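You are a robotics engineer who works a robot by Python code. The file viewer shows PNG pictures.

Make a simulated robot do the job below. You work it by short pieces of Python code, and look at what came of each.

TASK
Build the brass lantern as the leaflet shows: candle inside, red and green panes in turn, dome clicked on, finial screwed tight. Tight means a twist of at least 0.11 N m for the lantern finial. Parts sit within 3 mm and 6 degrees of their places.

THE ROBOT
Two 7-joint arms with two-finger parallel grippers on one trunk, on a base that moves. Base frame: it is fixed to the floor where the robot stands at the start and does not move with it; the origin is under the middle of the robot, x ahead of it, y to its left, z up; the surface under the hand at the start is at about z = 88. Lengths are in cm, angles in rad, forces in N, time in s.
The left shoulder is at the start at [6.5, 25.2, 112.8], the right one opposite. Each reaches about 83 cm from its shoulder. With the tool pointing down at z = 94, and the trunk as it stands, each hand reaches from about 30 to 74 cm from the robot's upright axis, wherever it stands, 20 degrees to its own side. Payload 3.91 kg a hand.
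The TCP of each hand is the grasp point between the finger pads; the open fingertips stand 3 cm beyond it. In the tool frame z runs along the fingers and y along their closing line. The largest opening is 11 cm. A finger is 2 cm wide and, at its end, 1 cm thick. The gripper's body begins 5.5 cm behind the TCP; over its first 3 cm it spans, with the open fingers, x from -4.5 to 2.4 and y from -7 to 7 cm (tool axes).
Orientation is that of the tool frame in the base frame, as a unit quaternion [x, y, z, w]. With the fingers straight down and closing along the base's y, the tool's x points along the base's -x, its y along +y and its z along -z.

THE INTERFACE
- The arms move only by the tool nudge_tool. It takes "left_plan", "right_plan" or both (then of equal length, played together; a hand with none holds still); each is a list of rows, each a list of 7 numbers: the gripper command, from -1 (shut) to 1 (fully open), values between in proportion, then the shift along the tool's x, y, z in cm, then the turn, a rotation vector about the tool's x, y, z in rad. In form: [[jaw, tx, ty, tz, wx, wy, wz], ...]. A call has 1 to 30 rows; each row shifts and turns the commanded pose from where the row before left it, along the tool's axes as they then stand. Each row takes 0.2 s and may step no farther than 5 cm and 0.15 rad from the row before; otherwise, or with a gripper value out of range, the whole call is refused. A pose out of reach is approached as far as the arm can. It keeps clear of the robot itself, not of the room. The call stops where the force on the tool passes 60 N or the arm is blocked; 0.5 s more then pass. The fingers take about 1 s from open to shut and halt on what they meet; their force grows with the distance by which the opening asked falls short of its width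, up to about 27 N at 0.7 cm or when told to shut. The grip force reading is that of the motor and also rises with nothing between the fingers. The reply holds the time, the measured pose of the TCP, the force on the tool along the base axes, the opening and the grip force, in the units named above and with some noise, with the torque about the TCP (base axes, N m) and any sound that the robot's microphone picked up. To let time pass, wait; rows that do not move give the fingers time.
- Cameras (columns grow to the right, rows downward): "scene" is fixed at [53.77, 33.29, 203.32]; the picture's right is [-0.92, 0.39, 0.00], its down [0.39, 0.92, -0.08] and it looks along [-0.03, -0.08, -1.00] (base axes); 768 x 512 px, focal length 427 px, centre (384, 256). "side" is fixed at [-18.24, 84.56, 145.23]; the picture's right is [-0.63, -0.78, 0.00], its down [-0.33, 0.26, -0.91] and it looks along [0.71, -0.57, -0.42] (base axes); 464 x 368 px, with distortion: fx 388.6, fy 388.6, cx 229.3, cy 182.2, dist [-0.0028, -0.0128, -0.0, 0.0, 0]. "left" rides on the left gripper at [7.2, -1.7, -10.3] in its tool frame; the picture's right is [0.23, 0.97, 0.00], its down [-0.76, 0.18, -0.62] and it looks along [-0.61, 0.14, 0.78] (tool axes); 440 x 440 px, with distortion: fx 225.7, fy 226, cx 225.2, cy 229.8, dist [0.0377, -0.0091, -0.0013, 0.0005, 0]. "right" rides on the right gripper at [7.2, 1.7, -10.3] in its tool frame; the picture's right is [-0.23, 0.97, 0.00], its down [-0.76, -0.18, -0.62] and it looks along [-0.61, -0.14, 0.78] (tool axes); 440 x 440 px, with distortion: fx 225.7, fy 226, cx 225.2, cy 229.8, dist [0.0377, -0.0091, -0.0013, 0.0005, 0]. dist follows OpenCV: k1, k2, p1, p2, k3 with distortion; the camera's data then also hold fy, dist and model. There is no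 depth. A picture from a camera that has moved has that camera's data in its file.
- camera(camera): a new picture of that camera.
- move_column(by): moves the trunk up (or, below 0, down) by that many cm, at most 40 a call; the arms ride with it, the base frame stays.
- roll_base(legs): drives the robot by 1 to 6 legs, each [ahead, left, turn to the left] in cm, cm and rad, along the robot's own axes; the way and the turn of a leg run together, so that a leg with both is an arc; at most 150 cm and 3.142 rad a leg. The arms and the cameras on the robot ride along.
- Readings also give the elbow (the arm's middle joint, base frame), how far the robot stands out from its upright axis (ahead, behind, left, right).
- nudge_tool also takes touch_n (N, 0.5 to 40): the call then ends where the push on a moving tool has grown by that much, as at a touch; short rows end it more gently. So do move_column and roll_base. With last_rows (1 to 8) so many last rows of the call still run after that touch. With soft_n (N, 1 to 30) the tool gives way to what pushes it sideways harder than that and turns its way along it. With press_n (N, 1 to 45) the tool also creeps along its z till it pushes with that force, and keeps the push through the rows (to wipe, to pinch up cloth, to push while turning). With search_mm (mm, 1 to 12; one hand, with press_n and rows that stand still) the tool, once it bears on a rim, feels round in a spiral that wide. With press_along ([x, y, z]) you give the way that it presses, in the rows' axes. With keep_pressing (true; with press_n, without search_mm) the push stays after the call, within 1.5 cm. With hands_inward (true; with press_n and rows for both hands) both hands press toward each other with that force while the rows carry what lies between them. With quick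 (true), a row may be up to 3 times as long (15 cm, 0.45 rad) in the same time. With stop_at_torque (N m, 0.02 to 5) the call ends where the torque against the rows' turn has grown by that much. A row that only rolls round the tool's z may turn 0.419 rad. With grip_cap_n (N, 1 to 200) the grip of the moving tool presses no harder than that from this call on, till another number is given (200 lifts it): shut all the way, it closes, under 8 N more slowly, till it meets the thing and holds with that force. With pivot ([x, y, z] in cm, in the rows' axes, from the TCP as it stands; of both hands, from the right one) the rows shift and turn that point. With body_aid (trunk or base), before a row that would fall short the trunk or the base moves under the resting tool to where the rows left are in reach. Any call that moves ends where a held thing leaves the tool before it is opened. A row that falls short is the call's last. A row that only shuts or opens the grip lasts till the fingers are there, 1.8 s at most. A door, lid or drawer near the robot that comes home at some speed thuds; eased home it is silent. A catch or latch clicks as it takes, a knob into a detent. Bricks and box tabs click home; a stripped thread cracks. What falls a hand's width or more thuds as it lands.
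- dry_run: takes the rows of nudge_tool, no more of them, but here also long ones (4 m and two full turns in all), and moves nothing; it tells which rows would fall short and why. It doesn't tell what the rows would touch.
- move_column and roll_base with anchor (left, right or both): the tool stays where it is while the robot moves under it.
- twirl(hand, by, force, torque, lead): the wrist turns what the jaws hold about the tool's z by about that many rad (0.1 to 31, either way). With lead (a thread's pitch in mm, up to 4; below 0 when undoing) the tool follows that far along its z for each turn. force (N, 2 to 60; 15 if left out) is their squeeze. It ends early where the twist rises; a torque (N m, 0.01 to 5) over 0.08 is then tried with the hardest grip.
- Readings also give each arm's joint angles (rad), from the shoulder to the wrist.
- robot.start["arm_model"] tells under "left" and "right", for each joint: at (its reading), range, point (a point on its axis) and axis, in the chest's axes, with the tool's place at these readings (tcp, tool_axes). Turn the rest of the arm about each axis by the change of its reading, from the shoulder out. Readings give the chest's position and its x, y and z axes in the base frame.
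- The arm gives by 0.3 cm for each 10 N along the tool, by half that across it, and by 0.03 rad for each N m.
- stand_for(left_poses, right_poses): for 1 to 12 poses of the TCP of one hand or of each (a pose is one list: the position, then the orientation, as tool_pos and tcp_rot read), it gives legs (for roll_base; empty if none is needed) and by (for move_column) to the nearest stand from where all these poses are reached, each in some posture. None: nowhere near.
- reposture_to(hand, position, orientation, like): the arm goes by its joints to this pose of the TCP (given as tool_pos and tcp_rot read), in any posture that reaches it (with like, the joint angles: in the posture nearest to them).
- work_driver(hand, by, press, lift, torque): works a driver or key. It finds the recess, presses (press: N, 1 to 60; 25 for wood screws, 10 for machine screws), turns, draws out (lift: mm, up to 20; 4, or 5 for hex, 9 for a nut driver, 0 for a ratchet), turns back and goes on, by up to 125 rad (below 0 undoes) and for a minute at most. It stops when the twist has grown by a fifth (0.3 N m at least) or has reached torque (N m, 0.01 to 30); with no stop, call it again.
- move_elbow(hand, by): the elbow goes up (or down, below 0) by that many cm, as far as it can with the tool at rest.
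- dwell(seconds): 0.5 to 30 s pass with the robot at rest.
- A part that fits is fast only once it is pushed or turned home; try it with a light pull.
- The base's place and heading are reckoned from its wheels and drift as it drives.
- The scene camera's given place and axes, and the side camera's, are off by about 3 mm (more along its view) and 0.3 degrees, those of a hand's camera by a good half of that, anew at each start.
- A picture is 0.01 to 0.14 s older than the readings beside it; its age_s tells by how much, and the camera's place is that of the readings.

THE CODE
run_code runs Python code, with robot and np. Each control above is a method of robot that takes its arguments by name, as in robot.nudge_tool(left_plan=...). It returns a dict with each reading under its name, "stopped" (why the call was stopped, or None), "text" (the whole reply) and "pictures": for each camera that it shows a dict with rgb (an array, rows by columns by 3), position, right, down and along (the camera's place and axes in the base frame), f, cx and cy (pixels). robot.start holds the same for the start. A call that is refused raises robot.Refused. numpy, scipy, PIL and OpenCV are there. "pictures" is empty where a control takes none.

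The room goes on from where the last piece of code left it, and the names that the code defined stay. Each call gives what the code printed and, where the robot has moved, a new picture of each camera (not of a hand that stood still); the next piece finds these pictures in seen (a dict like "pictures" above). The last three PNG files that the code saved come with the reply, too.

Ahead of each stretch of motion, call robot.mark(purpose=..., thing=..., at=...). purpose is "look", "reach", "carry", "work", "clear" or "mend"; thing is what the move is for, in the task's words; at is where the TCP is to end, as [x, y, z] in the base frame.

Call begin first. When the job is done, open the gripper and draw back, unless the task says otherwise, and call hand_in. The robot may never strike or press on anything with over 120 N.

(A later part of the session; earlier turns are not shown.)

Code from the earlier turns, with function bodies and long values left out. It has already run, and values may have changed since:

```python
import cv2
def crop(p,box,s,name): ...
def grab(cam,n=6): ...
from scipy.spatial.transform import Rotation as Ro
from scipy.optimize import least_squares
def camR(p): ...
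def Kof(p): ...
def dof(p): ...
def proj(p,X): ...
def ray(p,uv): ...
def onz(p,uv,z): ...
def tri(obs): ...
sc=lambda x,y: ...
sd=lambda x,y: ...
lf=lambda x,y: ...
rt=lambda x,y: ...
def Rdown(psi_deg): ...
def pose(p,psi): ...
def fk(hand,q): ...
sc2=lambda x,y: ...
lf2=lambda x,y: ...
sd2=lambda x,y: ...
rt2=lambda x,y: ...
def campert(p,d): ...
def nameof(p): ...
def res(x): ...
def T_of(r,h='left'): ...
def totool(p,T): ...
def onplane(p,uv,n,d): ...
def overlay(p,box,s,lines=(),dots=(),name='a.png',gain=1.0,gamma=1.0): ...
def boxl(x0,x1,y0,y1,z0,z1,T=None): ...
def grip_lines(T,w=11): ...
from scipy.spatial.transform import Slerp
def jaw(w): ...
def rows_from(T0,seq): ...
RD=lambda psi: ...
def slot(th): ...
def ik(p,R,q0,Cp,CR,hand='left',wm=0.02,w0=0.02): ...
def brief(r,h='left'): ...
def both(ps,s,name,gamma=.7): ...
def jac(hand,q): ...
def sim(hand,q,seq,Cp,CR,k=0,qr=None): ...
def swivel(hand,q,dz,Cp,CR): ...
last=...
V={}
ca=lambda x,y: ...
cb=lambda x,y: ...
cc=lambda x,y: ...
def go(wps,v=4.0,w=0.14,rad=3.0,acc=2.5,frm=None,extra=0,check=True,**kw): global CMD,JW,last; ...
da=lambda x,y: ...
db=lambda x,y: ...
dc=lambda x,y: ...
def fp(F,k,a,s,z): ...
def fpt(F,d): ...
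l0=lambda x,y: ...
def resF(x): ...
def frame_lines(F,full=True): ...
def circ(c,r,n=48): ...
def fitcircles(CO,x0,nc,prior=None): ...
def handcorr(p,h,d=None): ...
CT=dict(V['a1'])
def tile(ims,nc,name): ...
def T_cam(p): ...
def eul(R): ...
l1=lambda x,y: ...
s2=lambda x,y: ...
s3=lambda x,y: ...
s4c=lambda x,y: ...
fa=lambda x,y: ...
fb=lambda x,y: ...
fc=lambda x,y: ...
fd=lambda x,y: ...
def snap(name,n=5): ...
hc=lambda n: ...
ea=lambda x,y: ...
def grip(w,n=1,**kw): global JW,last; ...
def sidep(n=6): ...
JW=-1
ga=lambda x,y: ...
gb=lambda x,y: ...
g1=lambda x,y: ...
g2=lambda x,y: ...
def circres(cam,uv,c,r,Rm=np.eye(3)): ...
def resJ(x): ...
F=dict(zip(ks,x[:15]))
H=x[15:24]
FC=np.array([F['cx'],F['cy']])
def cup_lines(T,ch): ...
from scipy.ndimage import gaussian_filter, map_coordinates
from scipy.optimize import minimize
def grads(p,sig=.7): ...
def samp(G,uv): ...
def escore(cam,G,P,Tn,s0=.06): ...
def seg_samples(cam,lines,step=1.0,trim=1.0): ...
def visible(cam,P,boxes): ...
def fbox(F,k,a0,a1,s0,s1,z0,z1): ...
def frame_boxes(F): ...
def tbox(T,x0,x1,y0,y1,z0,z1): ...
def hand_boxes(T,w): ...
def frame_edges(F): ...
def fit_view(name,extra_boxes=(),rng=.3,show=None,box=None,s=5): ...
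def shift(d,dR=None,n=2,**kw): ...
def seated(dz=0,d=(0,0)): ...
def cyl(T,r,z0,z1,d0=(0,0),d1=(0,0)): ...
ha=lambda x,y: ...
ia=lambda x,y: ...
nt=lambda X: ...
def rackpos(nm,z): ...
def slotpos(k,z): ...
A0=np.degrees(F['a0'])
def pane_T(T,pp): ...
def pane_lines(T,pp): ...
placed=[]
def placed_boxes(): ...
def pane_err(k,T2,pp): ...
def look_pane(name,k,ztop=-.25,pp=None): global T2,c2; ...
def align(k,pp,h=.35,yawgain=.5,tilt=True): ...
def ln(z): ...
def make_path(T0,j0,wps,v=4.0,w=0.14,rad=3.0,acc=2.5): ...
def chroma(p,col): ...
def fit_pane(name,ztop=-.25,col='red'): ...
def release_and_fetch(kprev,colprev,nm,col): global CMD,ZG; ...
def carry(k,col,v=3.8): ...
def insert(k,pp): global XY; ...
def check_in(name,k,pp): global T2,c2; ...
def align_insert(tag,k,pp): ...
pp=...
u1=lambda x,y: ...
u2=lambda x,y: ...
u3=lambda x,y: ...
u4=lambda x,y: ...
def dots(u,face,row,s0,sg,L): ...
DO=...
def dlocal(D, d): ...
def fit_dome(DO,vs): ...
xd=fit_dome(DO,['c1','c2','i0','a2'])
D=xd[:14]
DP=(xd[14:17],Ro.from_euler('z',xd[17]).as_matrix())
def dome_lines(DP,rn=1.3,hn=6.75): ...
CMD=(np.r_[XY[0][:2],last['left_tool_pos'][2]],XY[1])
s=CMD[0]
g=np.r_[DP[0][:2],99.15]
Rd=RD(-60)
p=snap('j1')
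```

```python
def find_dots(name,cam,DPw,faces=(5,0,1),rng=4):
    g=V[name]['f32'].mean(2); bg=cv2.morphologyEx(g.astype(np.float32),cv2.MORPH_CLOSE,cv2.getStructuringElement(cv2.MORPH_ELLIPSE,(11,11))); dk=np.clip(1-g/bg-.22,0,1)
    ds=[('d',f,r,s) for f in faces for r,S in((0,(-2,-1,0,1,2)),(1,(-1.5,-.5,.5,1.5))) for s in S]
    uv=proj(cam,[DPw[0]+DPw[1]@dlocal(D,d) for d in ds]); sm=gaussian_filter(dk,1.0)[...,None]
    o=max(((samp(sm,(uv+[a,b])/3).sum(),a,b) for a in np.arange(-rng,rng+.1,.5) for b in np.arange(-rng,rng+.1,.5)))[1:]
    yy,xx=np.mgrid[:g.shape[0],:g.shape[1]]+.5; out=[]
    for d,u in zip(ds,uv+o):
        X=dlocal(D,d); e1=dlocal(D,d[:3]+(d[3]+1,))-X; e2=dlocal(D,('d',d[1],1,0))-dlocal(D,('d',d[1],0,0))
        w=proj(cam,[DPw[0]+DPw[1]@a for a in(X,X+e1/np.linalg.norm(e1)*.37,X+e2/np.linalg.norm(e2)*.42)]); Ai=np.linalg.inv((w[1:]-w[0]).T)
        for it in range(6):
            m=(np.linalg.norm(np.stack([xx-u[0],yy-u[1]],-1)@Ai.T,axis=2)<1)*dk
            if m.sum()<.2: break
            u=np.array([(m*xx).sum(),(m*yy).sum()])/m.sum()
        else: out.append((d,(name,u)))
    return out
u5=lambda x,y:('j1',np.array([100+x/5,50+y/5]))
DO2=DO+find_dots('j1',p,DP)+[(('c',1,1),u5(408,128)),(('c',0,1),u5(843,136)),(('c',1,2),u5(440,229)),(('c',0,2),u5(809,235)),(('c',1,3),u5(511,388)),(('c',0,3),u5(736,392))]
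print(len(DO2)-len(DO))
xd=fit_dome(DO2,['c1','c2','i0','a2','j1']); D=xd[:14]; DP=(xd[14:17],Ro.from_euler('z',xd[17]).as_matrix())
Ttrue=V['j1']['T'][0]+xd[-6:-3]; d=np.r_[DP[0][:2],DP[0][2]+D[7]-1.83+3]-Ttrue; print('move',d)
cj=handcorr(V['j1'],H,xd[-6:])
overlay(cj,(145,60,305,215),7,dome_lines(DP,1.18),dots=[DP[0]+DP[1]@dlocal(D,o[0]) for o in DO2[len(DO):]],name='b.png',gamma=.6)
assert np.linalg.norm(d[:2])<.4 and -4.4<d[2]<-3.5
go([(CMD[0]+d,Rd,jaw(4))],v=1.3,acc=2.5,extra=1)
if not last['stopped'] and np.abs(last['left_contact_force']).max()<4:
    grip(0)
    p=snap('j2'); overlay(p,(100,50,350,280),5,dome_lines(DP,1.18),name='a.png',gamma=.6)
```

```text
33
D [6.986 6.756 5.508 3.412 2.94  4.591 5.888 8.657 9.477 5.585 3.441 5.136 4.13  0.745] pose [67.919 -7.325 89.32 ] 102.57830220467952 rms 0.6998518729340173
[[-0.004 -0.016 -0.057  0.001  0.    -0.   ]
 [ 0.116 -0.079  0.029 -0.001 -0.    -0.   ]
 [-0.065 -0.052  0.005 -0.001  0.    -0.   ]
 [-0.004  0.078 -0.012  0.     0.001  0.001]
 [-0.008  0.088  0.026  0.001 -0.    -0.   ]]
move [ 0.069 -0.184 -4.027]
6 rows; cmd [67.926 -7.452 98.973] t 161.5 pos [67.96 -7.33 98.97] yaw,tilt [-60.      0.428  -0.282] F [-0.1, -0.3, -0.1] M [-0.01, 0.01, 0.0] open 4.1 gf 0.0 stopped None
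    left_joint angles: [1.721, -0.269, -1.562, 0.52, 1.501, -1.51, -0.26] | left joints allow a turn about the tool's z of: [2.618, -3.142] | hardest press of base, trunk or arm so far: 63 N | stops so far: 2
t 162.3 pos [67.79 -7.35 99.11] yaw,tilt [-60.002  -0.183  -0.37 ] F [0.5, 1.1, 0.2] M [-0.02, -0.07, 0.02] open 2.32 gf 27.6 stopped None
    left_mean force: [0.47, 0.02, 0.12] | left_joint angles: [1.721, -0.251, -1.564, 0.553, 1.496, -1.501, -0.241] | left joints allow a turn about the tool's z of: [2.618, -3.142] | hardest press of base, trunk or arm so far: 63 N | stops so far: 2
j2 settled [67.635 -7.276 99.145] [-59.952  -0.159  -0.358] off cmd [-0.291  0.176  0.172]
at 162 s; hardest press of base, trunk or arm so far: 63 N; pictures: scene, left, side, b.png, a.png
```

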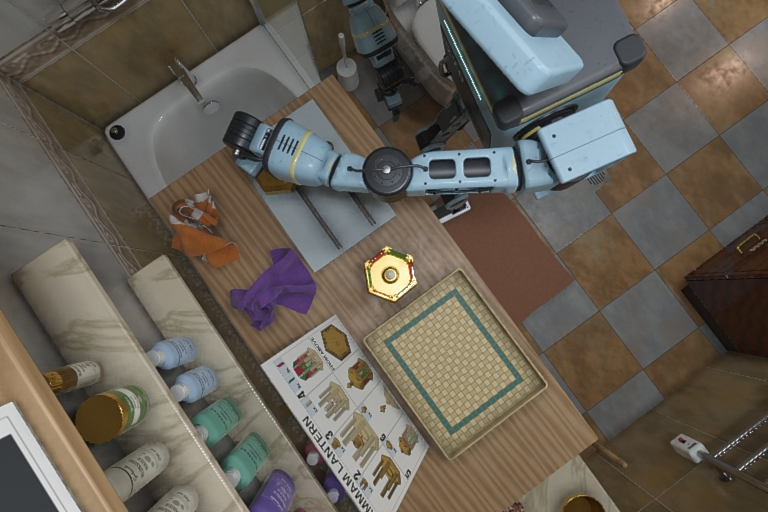

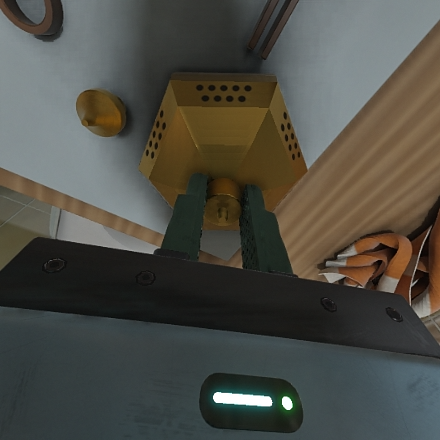

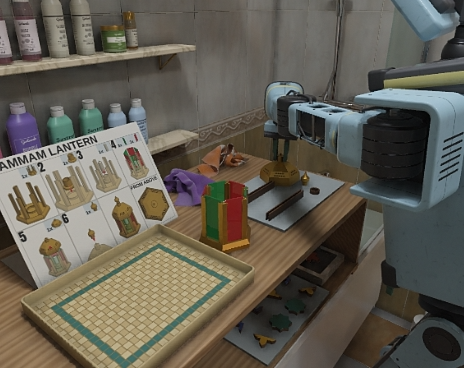

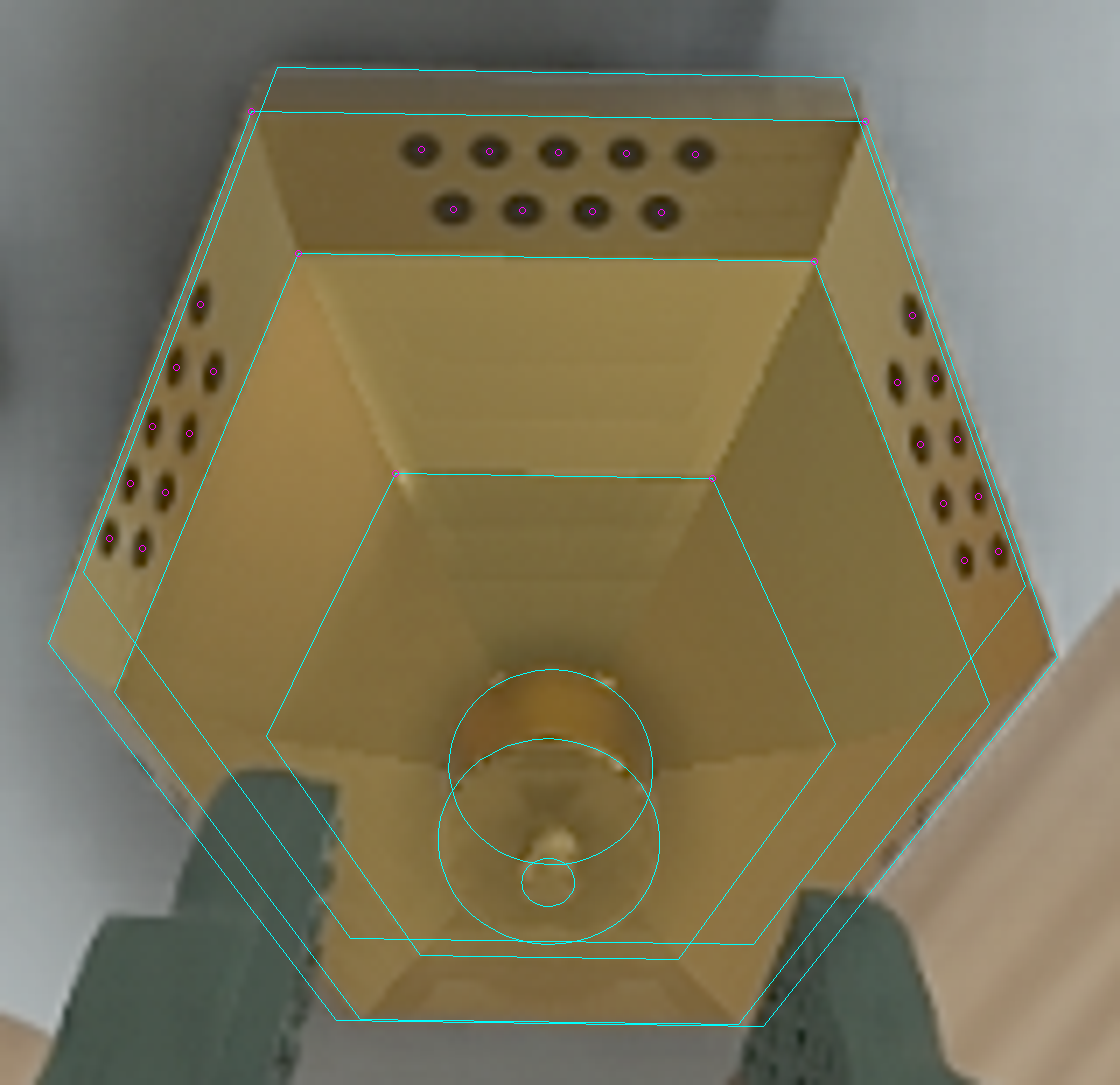

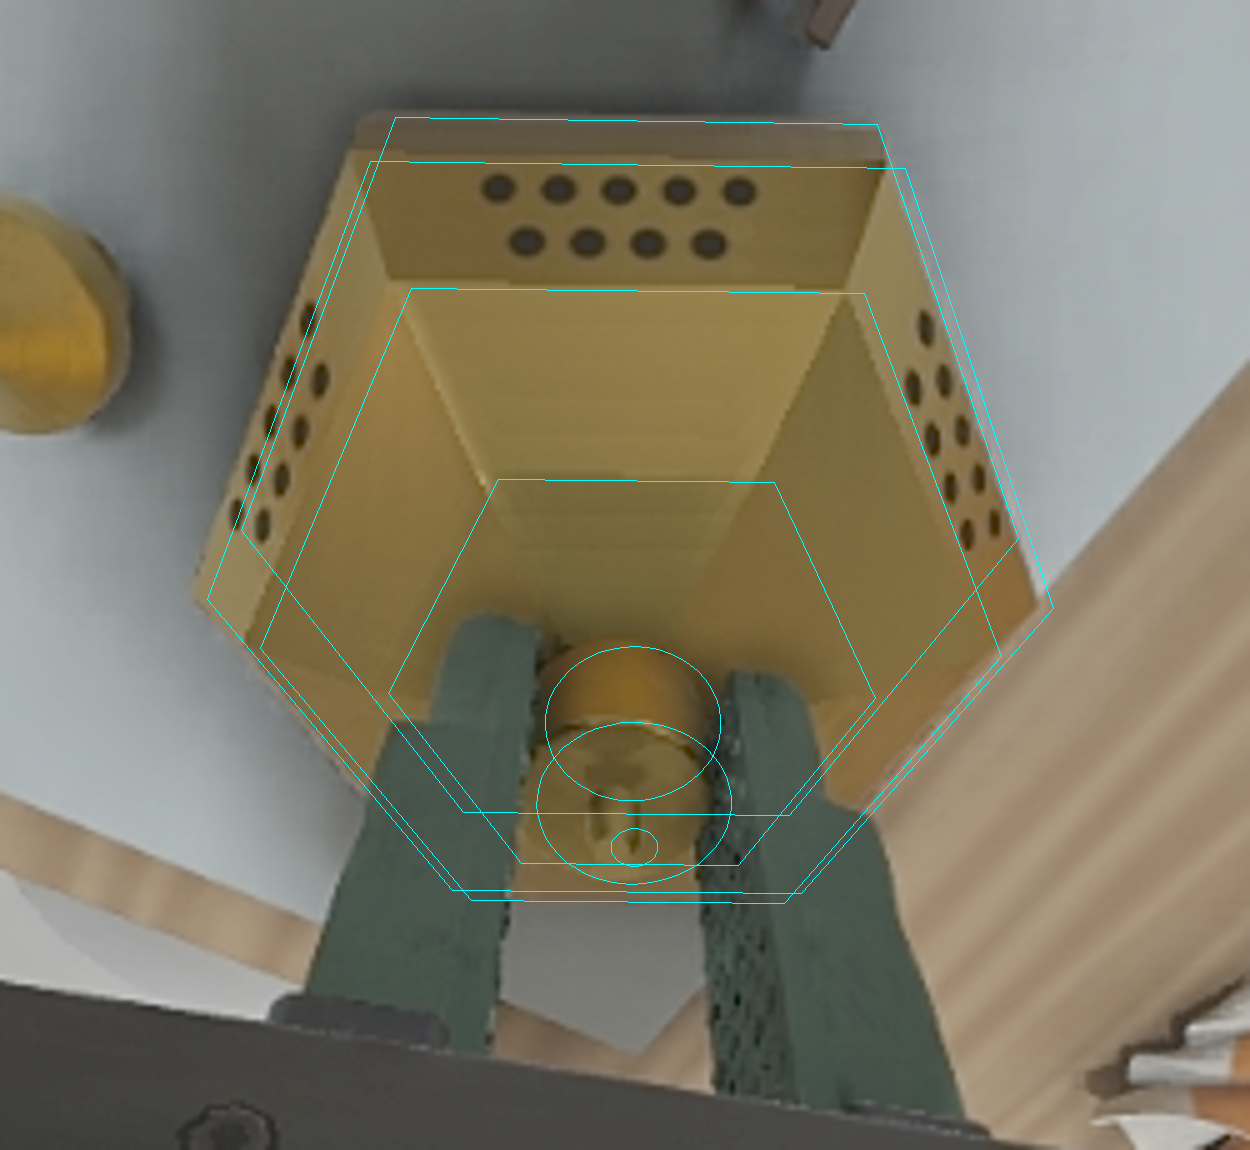

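```python
robot.mark(purpose="carry",thing="dome",at=[50.9,30.2,111.5])
s=CMD[0]; Rd2=RD(-60-(np.degrees(xd[17])-60-A0)); print(eul(Rd2))
go([(s+[0,0,2],Rd,-1,0,.9),(s+[0,0,9],Rd,-1,3.5),(np.r_[s[:2]+(FC-s[:2])*.35,114.8],Slerp([0,1],Ro.from_matrix([Rd,Rd2]))(.35).as_matrix(),-1,4),(np.r_[FC,114.6],Rd2,-1,.5),(np.r_[FC,113.7],Rd2,-1,0,.7)],v=3.0,acc=5,extra=2)
p=snap('j3'); q2=sidep(10)
overlay(p,(100,30,350,260),5,frame_lines(F),name='a.png',gamma=.6)
overlay(q2,(185,140,265,260),10,name='b.png',gamma=.6)
```

```text
[-86.529   0.     -0.   ]
26 rows; cmd [ 50.9    30.215 113.7  ] t 167.6 pos [ 51.    30.26 113.85] yaw,tilt [-86.352   0.24   -0.089] F [-0.5, 0.3, -2.5] M [0.0, 0.02, -0.02] open 2.34 gf 26.8 stopped None
    left_mean force: [0.2, 0.02, -2.38] | left_joint angles: [1.897, 1.096, -1.361, 2.002, 1.726, -1.808, -0.581] | left joints allow a turn about the tool's z of: [2.443, -3.491] | hardest press of base, trunk or arm so far: 63 N | stops so far: 2
j3 settled [ 50.811  30.239 113.691] [-86.313   0.25   -0.188] off cmd [-0.089  0.024 -0.009]
at 168 s; hardest press of base, trunk or arm so far: 63 N; pictures: scene, left, side, a.png, b.png
```

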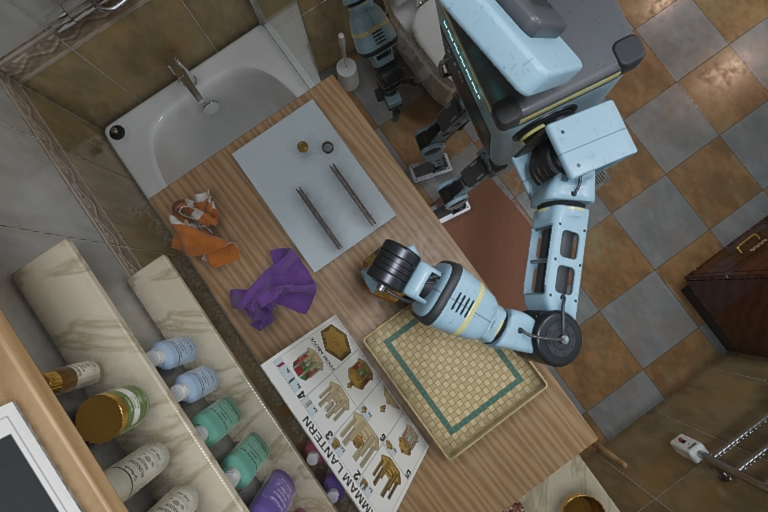

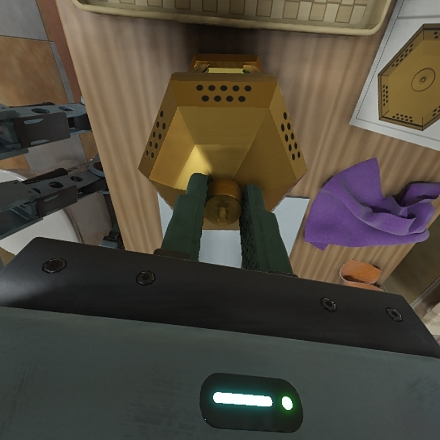

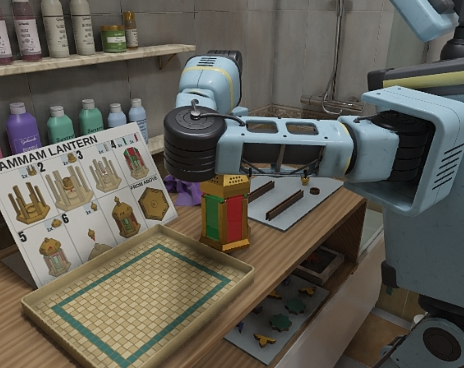

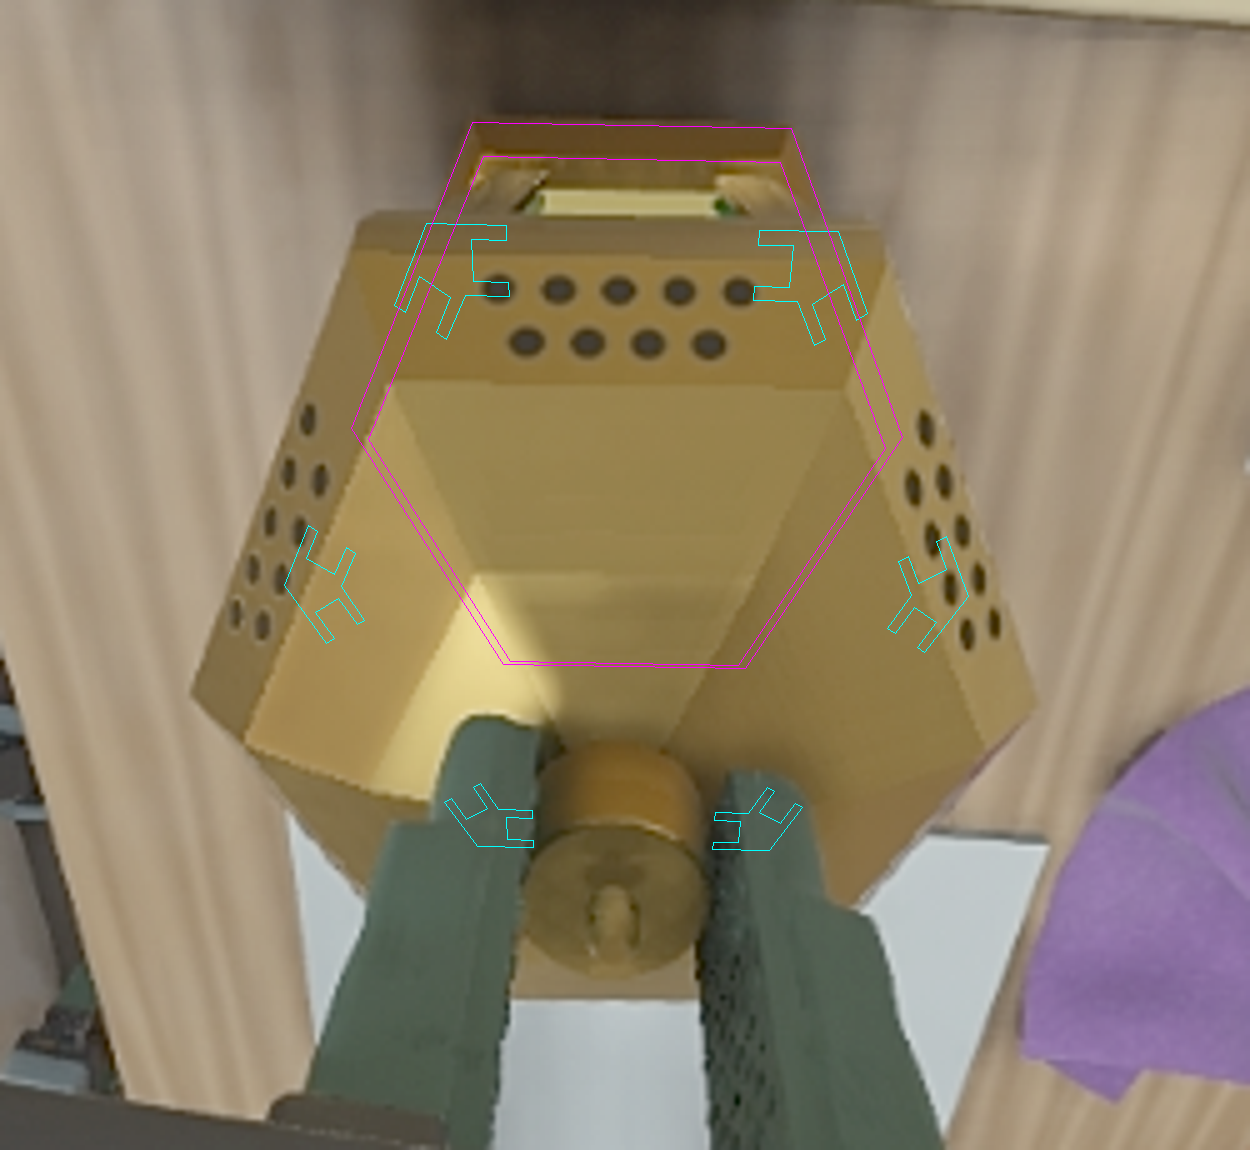

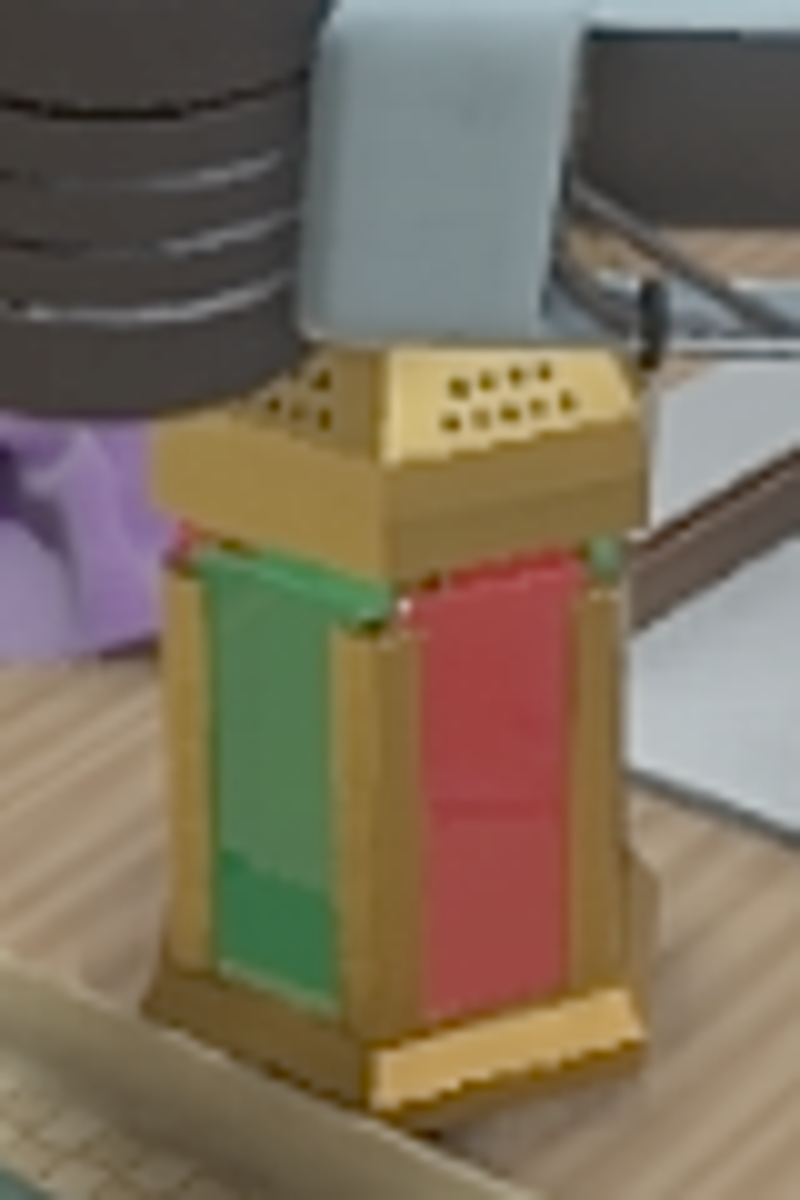

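```python
def dome_in_hand(name,DH0=None):
    cam=handcorr(CT,H)
    if DH0 is None:
        T=V['j2']['T']; DH0=(np.array([0,0,9.8]),T[1].T@DP[1])
    for it in range(2):
        ob=find_dots(name,cam,DH0); X=np.array([dlocal(D,o[0]) for o in ob]); uv=np.array([o[1][1] for o in ob]); c0=np.array([0,0,3.7])
        mk=lambda d:(DH0[0]+d[:3]+DH0[1]@c0-Ro.from_rotvec(d[3:]).as_matrix()@DH0[1]@c0,Ro.from_rotvec(d[3:]).as_matrix()@DH0[1])
        def f(d): t,R=mk(d); return (proj(cam,X@R.T+t)-uv).ravel()/.15
        s=least_squares(f,np.zeros(6),loss='soft_l1'); DH0=mk(s.x)
    print(name,'dome in hand',DH0[0],'axis',DH0[1][:,2],'n',len(ob),'rms px',round(np.sqrt(np.mean(s.fun**2))*.15,3)); return DH0
def fit_base(name,DH):
    cam=handcorr(V[name],H); T=V[name]['T']; k=1
    E=[(np.array([fpt(F,('c',j,'ab','zf')) for j in range(0,4)]),.7),(np.array([fpt(F,('c',j,'am','zm')) for j in(0,1)]),.7),(np.array([fpt(F,('c',j,'am','zm')) for j in(2,3)]),.7),(np.array([fpt(F,('c',j,'am','z0')) for j in(1,2)]),1.5)]
    for sg in(1,-1): E+=[(np.array([fp(F,k,F['ao2'],sg*F['ao2']/3**.5,F['zf']+6),fp(F,k,F['ao2'],sg*F['ao2']/3**.5,F['zf']),fp(F,k,F['ao2'],sg*F['g'],F['zf']),fp(F,k,F['ao2'],sg*F['g'],F['zf']+6)]),.7)]
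    P,Tn=seg_samples(cam,E); DW=(T[0]+T[1]@DH[0],T[1]@DH[1])
    hull=cv2.convexHull(proj(cam,np.concatenate(dome_lines(DW)[:2])).astype(np.float32))
    m=np.array([cv2.pointPolygonTest(hull,(float(a),float(b)),True)<-2 for a,b in proj(cam,P)]); P,Tn=P[m],Tn[m]; G=grads(cam,.6); c0=np.r_[FC,0]
    def cost(d): Rr=Ro.from_euler('z',d[2]/20).as_matrix(); return -escore(cam,G,(P-c0)@Rr.T+c0+[d[0],d[1],0],Tn).sum()+.5*(d[2]/20/.002)**2
    g=np.arange(-.4,.41,.04); b=min((cost([a,c,0]),a,c) for a in g for c in g); d=np.r_[b[1:],0]
    d=minimize(cost,d,method='Nelder-Mead',options=dict(initial_simplex=d+np.r_[np.zeros((1,3)),np.eye(3)*.03])).x
    T2=(T[0]-[d[0],d[1],0],T[1]); c2=campert(cam,np.r_[-d[:2],0,0,0,0]); DW=(T2[0]+T2[1]@DH[0],T2[1]@DH[1])
    yaw=(np.degrees(np.arctan2(DW[1][1,0],DW[1][0,0]))-A0+30)%60-30
    print(name,'n',len(P),'frame seems off',d[:2],'dome rim centre off',DW[0][:2]-FC,'z',DW[0][2],'axis',DW[1][:,2],'yaw',round(yaw,2)); return c2,T2,DW,yaw
dome_in_hand('j2'); DH=dome_in_hand('j3'); c2,T2,DW,yaw=fit_base('j3',DH)
overlay(c2,(160,45,290,110),10,frame_lines(F)[6:]+dome_lines(DW)[:3],name='a.png',gamma=.6)
overlay(q2,(192,165,256,258),13,frame_lines(F)+[(l,(255,255,0)) for l in dome_lines(DW)[:2]],dots=[DW[0]+DW[1]@dlocal(D,('d',1,0,i)) for i in(-2,-1,0,1,2)],name='b.png',gamma=.6)
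```

```text
j2 dome in hand [-0.083 -0.028  9.808] axis [-0.012 -0.001 -1.   ] n 27 rms px 0.053
j3 dome in hand [-0.082 -0.031  9.805] axis [-0.013 -0.001 -1.   ] n 27 rms px 0.062
j3 n 230 frame seems off [-0.038  0.055] dome rim centre off [-0.119 -0.148] z 103.88604209030275 axis [ 0.004 -0.01   1.   ] yaw 0.12
at 168 s; hardest press of base, trunk or arm so far: 63 N; pictures: a.png, b.png
```

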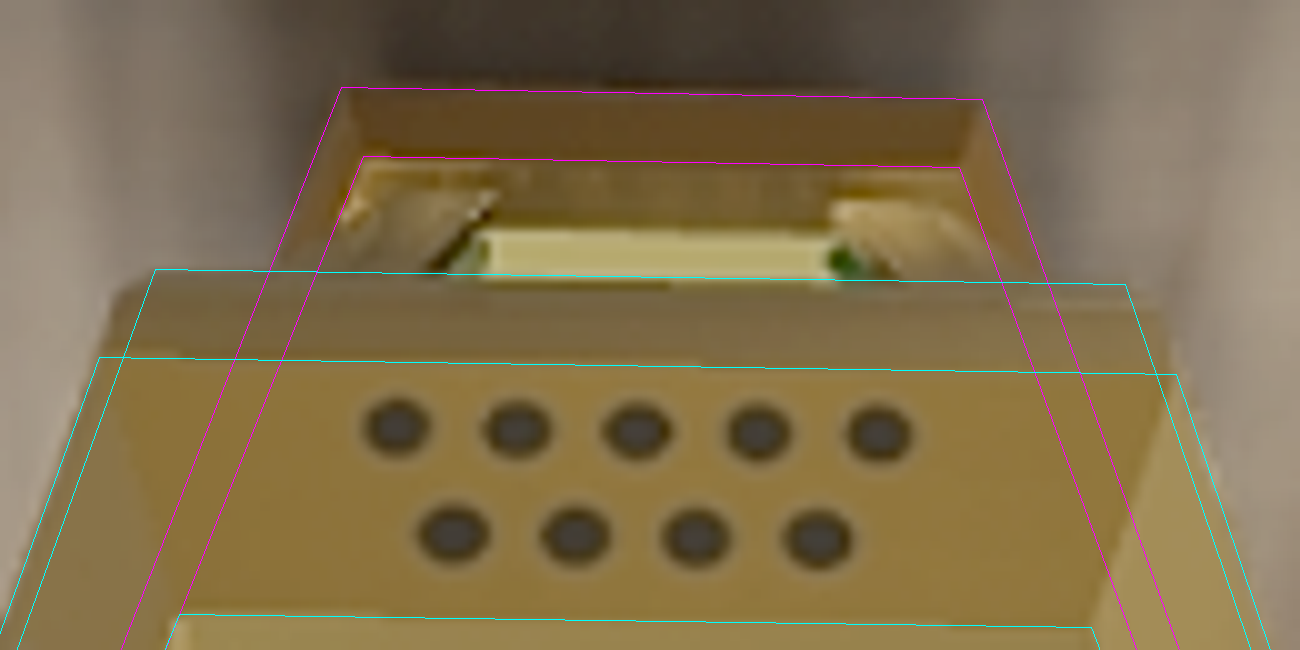

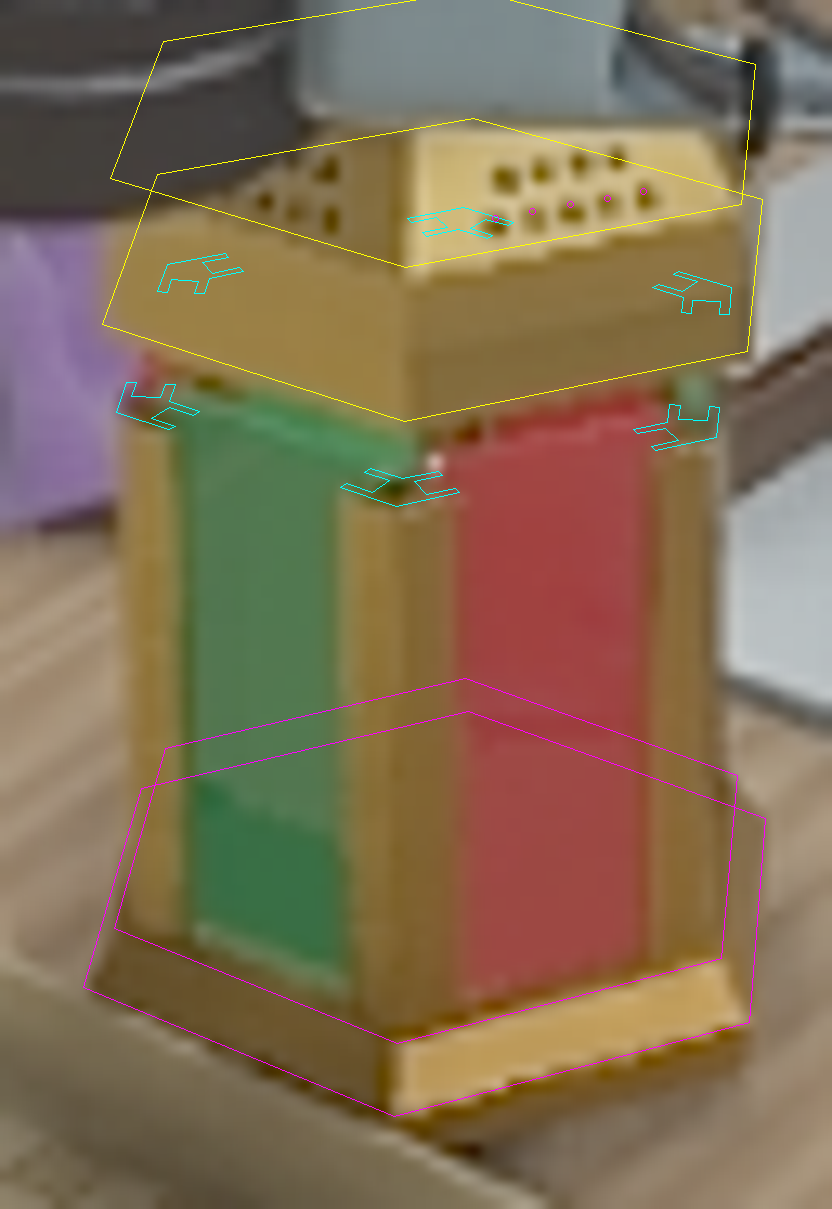

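```python
c=snap('k0'); c2,T2,DW,yaw=fit_base('k0',DH)
overlay(c2,(0,0,440,440),2,lines=dome_lines(DW,1.18),name='a.png',gamma=.8)
s=sidep(5); u=proj(s,np.array([[*FC,102]]))[0]; print(u)
overlay(s,(u[0]-60,u[1]-70,u[0]+60,u[1]+70),7,name='b.png',gamma=.8)
print(F)
```

```text
k0 settled [ 50.811  30.239 113.691] [-86.313   0.25   -0.188] off cmd [-0.089  0.024 -0.009]
k0 n 230 frame seems off [-0.038  0.055] dome rim centre off [-0.119 -0.148] z 103.88604209030275 axis [ 0.004 -0.01   1.   ] yaw 0.12
[225.23 191.75]
{'cx': np.float64(50.9001355161779), 'cy': np.float64(30.215422883886745), 'a0': np.float64(0.2801135489299997), 'zt': np.float64(101.9912050596868), 'zf': np.float64(90.58278495501473), 'zm': np.float64(89.36875504621256), 'z0': np.float64(88.34706613272944), 'ao2': np.float64(5.684693338003619), 'ao1': np.float64(5.493111488033749), 'ai2': np.float64(4.937887280892551), 'ai1': np.float64(4.745872630204417), 'g': np.float64(2.015166713404197), 'wb': np.float64(2.5883194146264805), 'ab': np.float64(6.040286482385194), 'am': np.float64(6.63234617166341)}
at 168 s; hardest press of base, trunk or arm so far: 63 N; pictures: a.png, b.png
```

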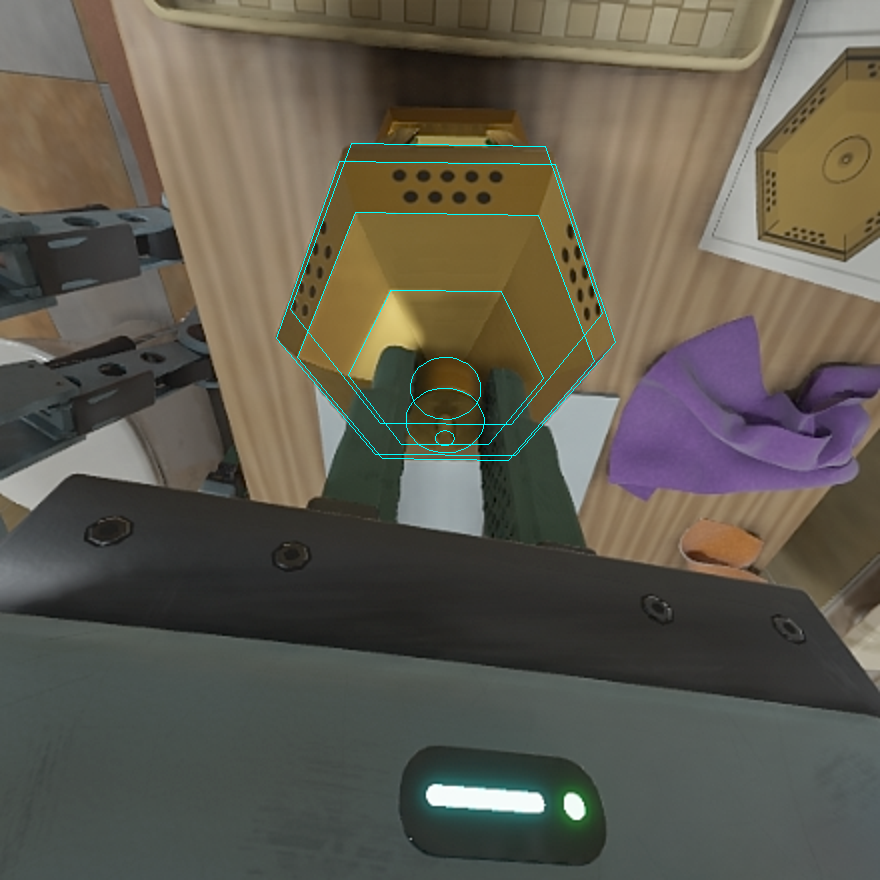

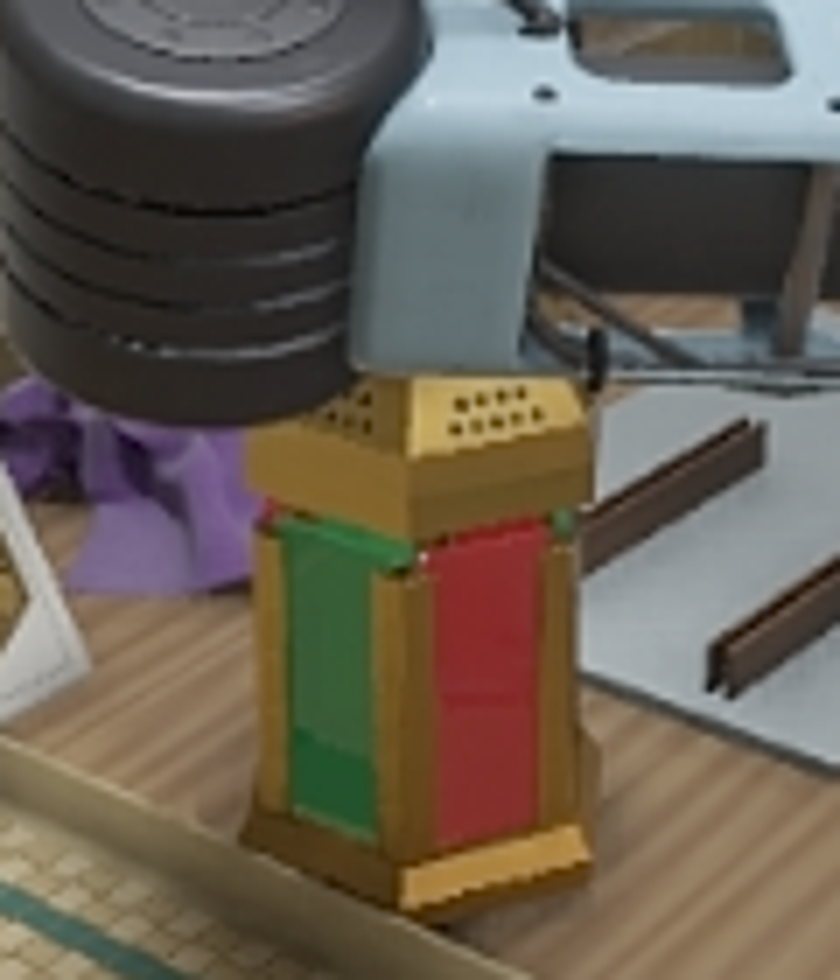

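```python
robot.mark(purpose='carry',thing='dome',at=[51.0,30.35,111.3])
go([(CMD[0]+[.11,.14,-1.15],CMD[1],JW)],v=.4,extra=1,check=False,touch_n=3)
c=snap('k1'); DH=dome_in_hand('k1',DH); c2,T2,DW,yaw=fit_base('k1',DH)
s=sidep(5); u=proj(s,np.array([[*FC,102]]))[0]
overlay(s,(u[0]-40,u[1]-30,u[0]+40,u[1]+50),11,name='b.png',gamma=.8)
```

```text
6 rows; cmd [ 51.01   30.355 112.55 ] t 169.2 pos [ 51.23  30.62 112.67] yaw,tilt [-86.352   0.24   -0.089] F [0.1, -0.9, -2.5] M [0.01, 0.03, 0.0] open 2.34 gf 26.9 stopped None
    left_joint angles: [1.894, 1.105, -1.396, 1.998, 1.709, -1.777, -0.599] | left joints allow a turn about the tool's z of: [2.269, -3.491] | hardest press of base, trunk or arm so far: 63 N | stops so far: 2
k1 settled [ 51.147  30.51  112.674] [-86.262   0.256  -0.135] off cmd [0.137 0.155 0.124]
k1 dome in hand [-0.086 -0.029  9.803] axis [-0.012 -0.001 -1.   ] n 27 rms px 0.07
k1 n 211 frame seems off [-0.009  0.008] dome rim centre off [0.188 0.176] z 102.87119749836933 axis [ 0.004 -0.01   1.   ] yaw 0.18
at 169 s; hardest press of base, trunk or arm so far: 63 N; pictures: scene, left, side, b.png
```

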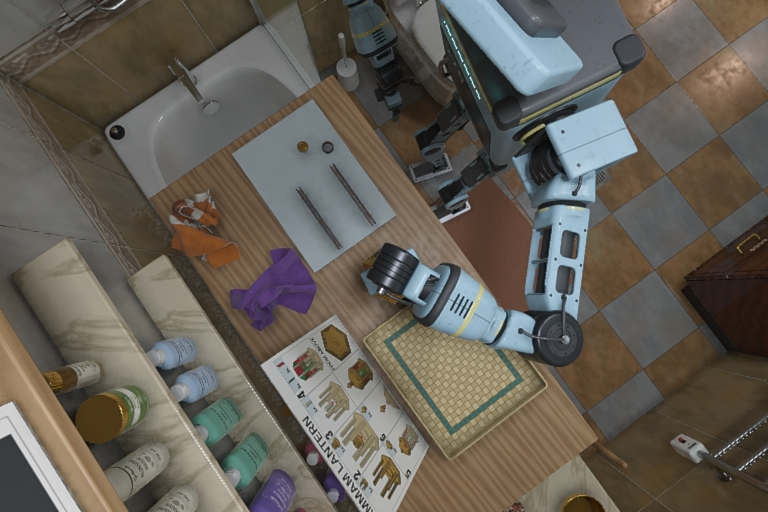

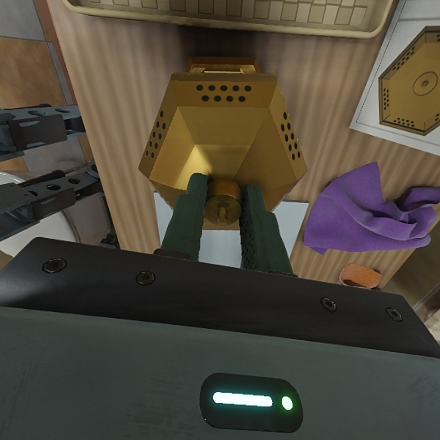

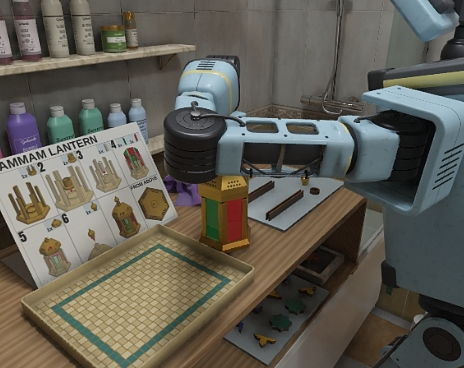

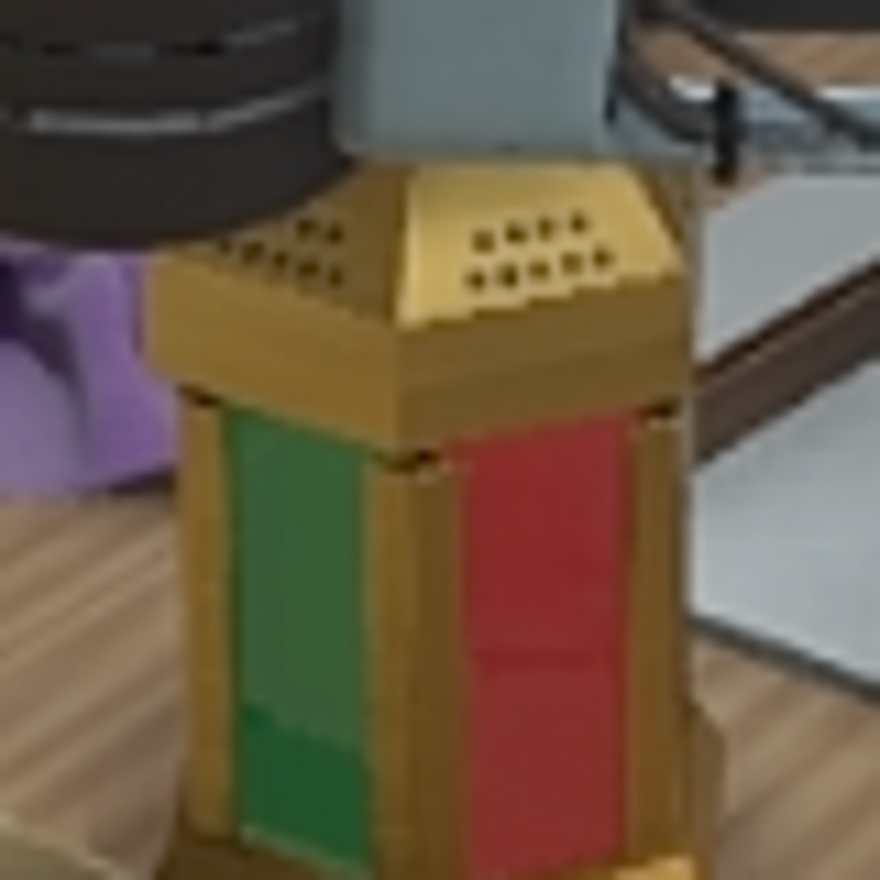

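```python
go([(CMD[0]+[-.15,-.15,-.25],CMD[1],JW)],v=.2,extra=1,check=False,touch_n=3)
c=snap('k2'); DH=dome_in_hand('k2',DH); c2,T2,DW,yaw=fit_base('k2',DH)
s=sidep(5); u=proj(s,np.array([[*FC,102]]))[0]
overlay(s,(u[0]-40,u[1]-30,u[0]+40,u[1]+50),11,name='b.png',gamma=.8)
```

```text
5 rows; cmd [ 50.86   30.205 112.3  ] t 170.3 pos [ 50.9   30.36 112.25] yaw,tilt [-86.352   0.24   -0.089] F [-0.7, 0.6, -1.1] M [0.0, -0.03, 0.0] open 2.34 gf 27.4 stopped None
    left_joint angles: [1.888, 1.107, -1.396, 2.014, 1.705, -1.772, -0.586] | left joints allow a turn about the tool's z of: [2.269, -3.491] | hardest press of base, trunk or arm so far: 63 N | stops so far: 2
k2 settled [ 50.798  30.34  112.42 ] [-86.308   0.33   -0.13 ] off cmd [-0.062  0.134  0.12 ]
k2 dome in hand [-0.083 -0.03   9.805] axis [-0.013 -0.001 -1.   ] n 27 rms px 0.063
k2 n 216 frame seems off [-0.033  0.083] dome rim centre off [-0.151 -0.066] z 102.61601155911885 axis [ 0.006 -0.011  1.   ] yaw 0.13
at 170 s; hardest press of base, trunk or arm so far: 63 N; pictures: scene, left, side, b.png
```

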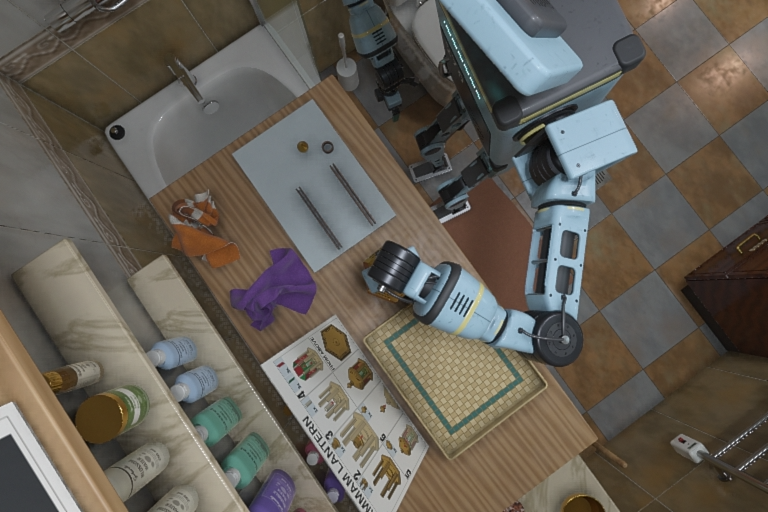

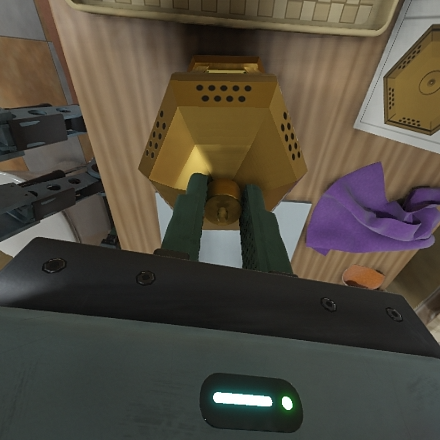

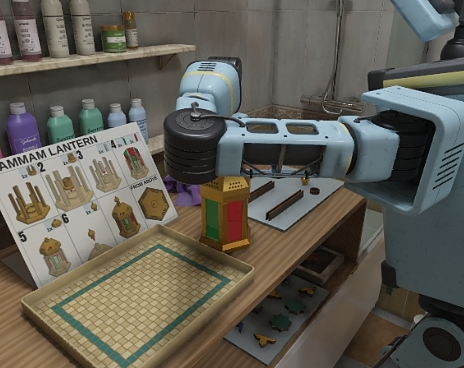

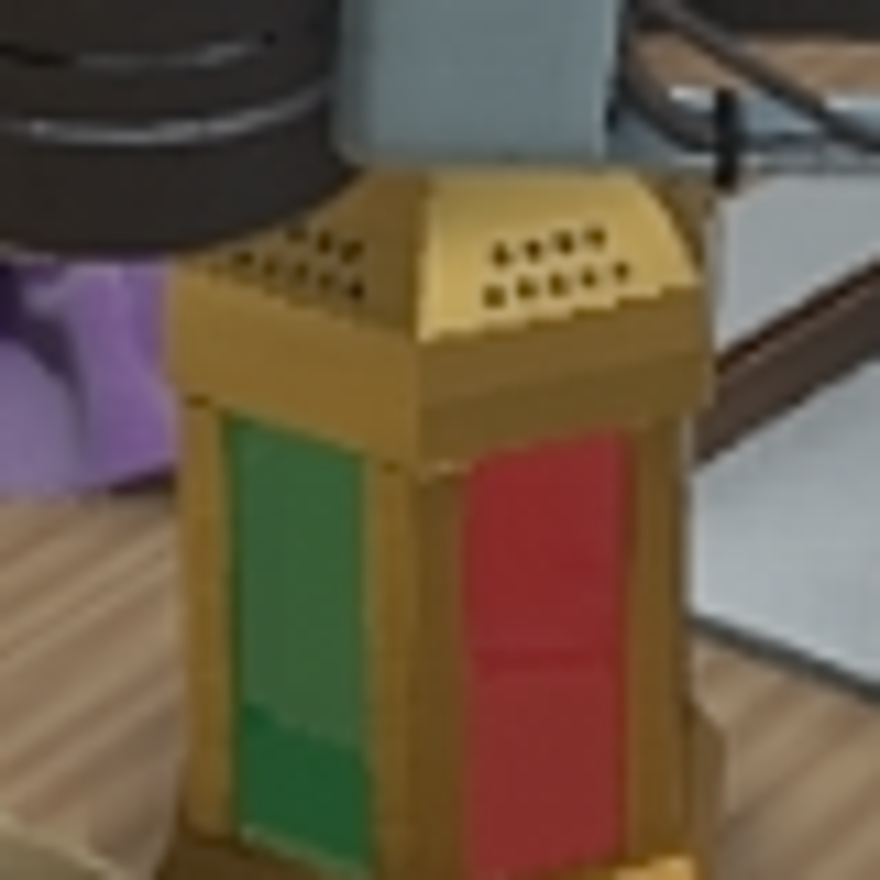

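```python
go([(CMD[0]+[.06,.03,-.3],CMD[1],JW)],v=.2,extra=2,check=False,touch_n=3)
c=snap('k3'); DH=dome_in_hand('k3',DH); c2,T2,DW,yaw=fit_base('k3',DH)
s=sidep(5); u=proj(s,np.array([[*FC,102]]))[0]
overlay(s,(u[0]-40,u[1]-30,u[0]+40,u[1]+50),11,name='b.png',gamma=.8)
```

```text
5 rows; cmd [ 50.92   30.235 112.   ] t 171.5 pos [ 51.06  30.47 112.03] yaw,tilt [-86.352   0.24   -0.089] F [-0.7, 0.2, -1.9] M [-0.02, 0.01, 0.0] open 2.34 gf 27.1 stopped None
    left_mean force: [-0.19, 0.01, -1.9] | left_joint angles: [1.881, 1.11, -1.398, 2.012, 1.698, -1.765, -0.592] | left joints allow a turn about the tool's z of: [2.269, -3.491] | hardest press of base, trunk or arm so far: 63 N | stops so far: 2
k3 settled [ 50.928  30.458 112.017] [-86.302   0.39   -0.196] off cmd [0.008 0.223 0.017]
k3 dome in hand [-0.088 -0.028  9.802] axis [-0.012 -0.001 -1.   ] n 27 rms px 0.055
k3 n 208 frame seems off [-0.01   0.039] dome rim centre off [-0.052  0.08 ] z 102.21480892434023 axis [ 0.006 -0.008  1.   ] yaw 0.14
at 172 s; hardest press of base, trunk or arm so far: 63 N; pictures: scene, left, side, b.png
```

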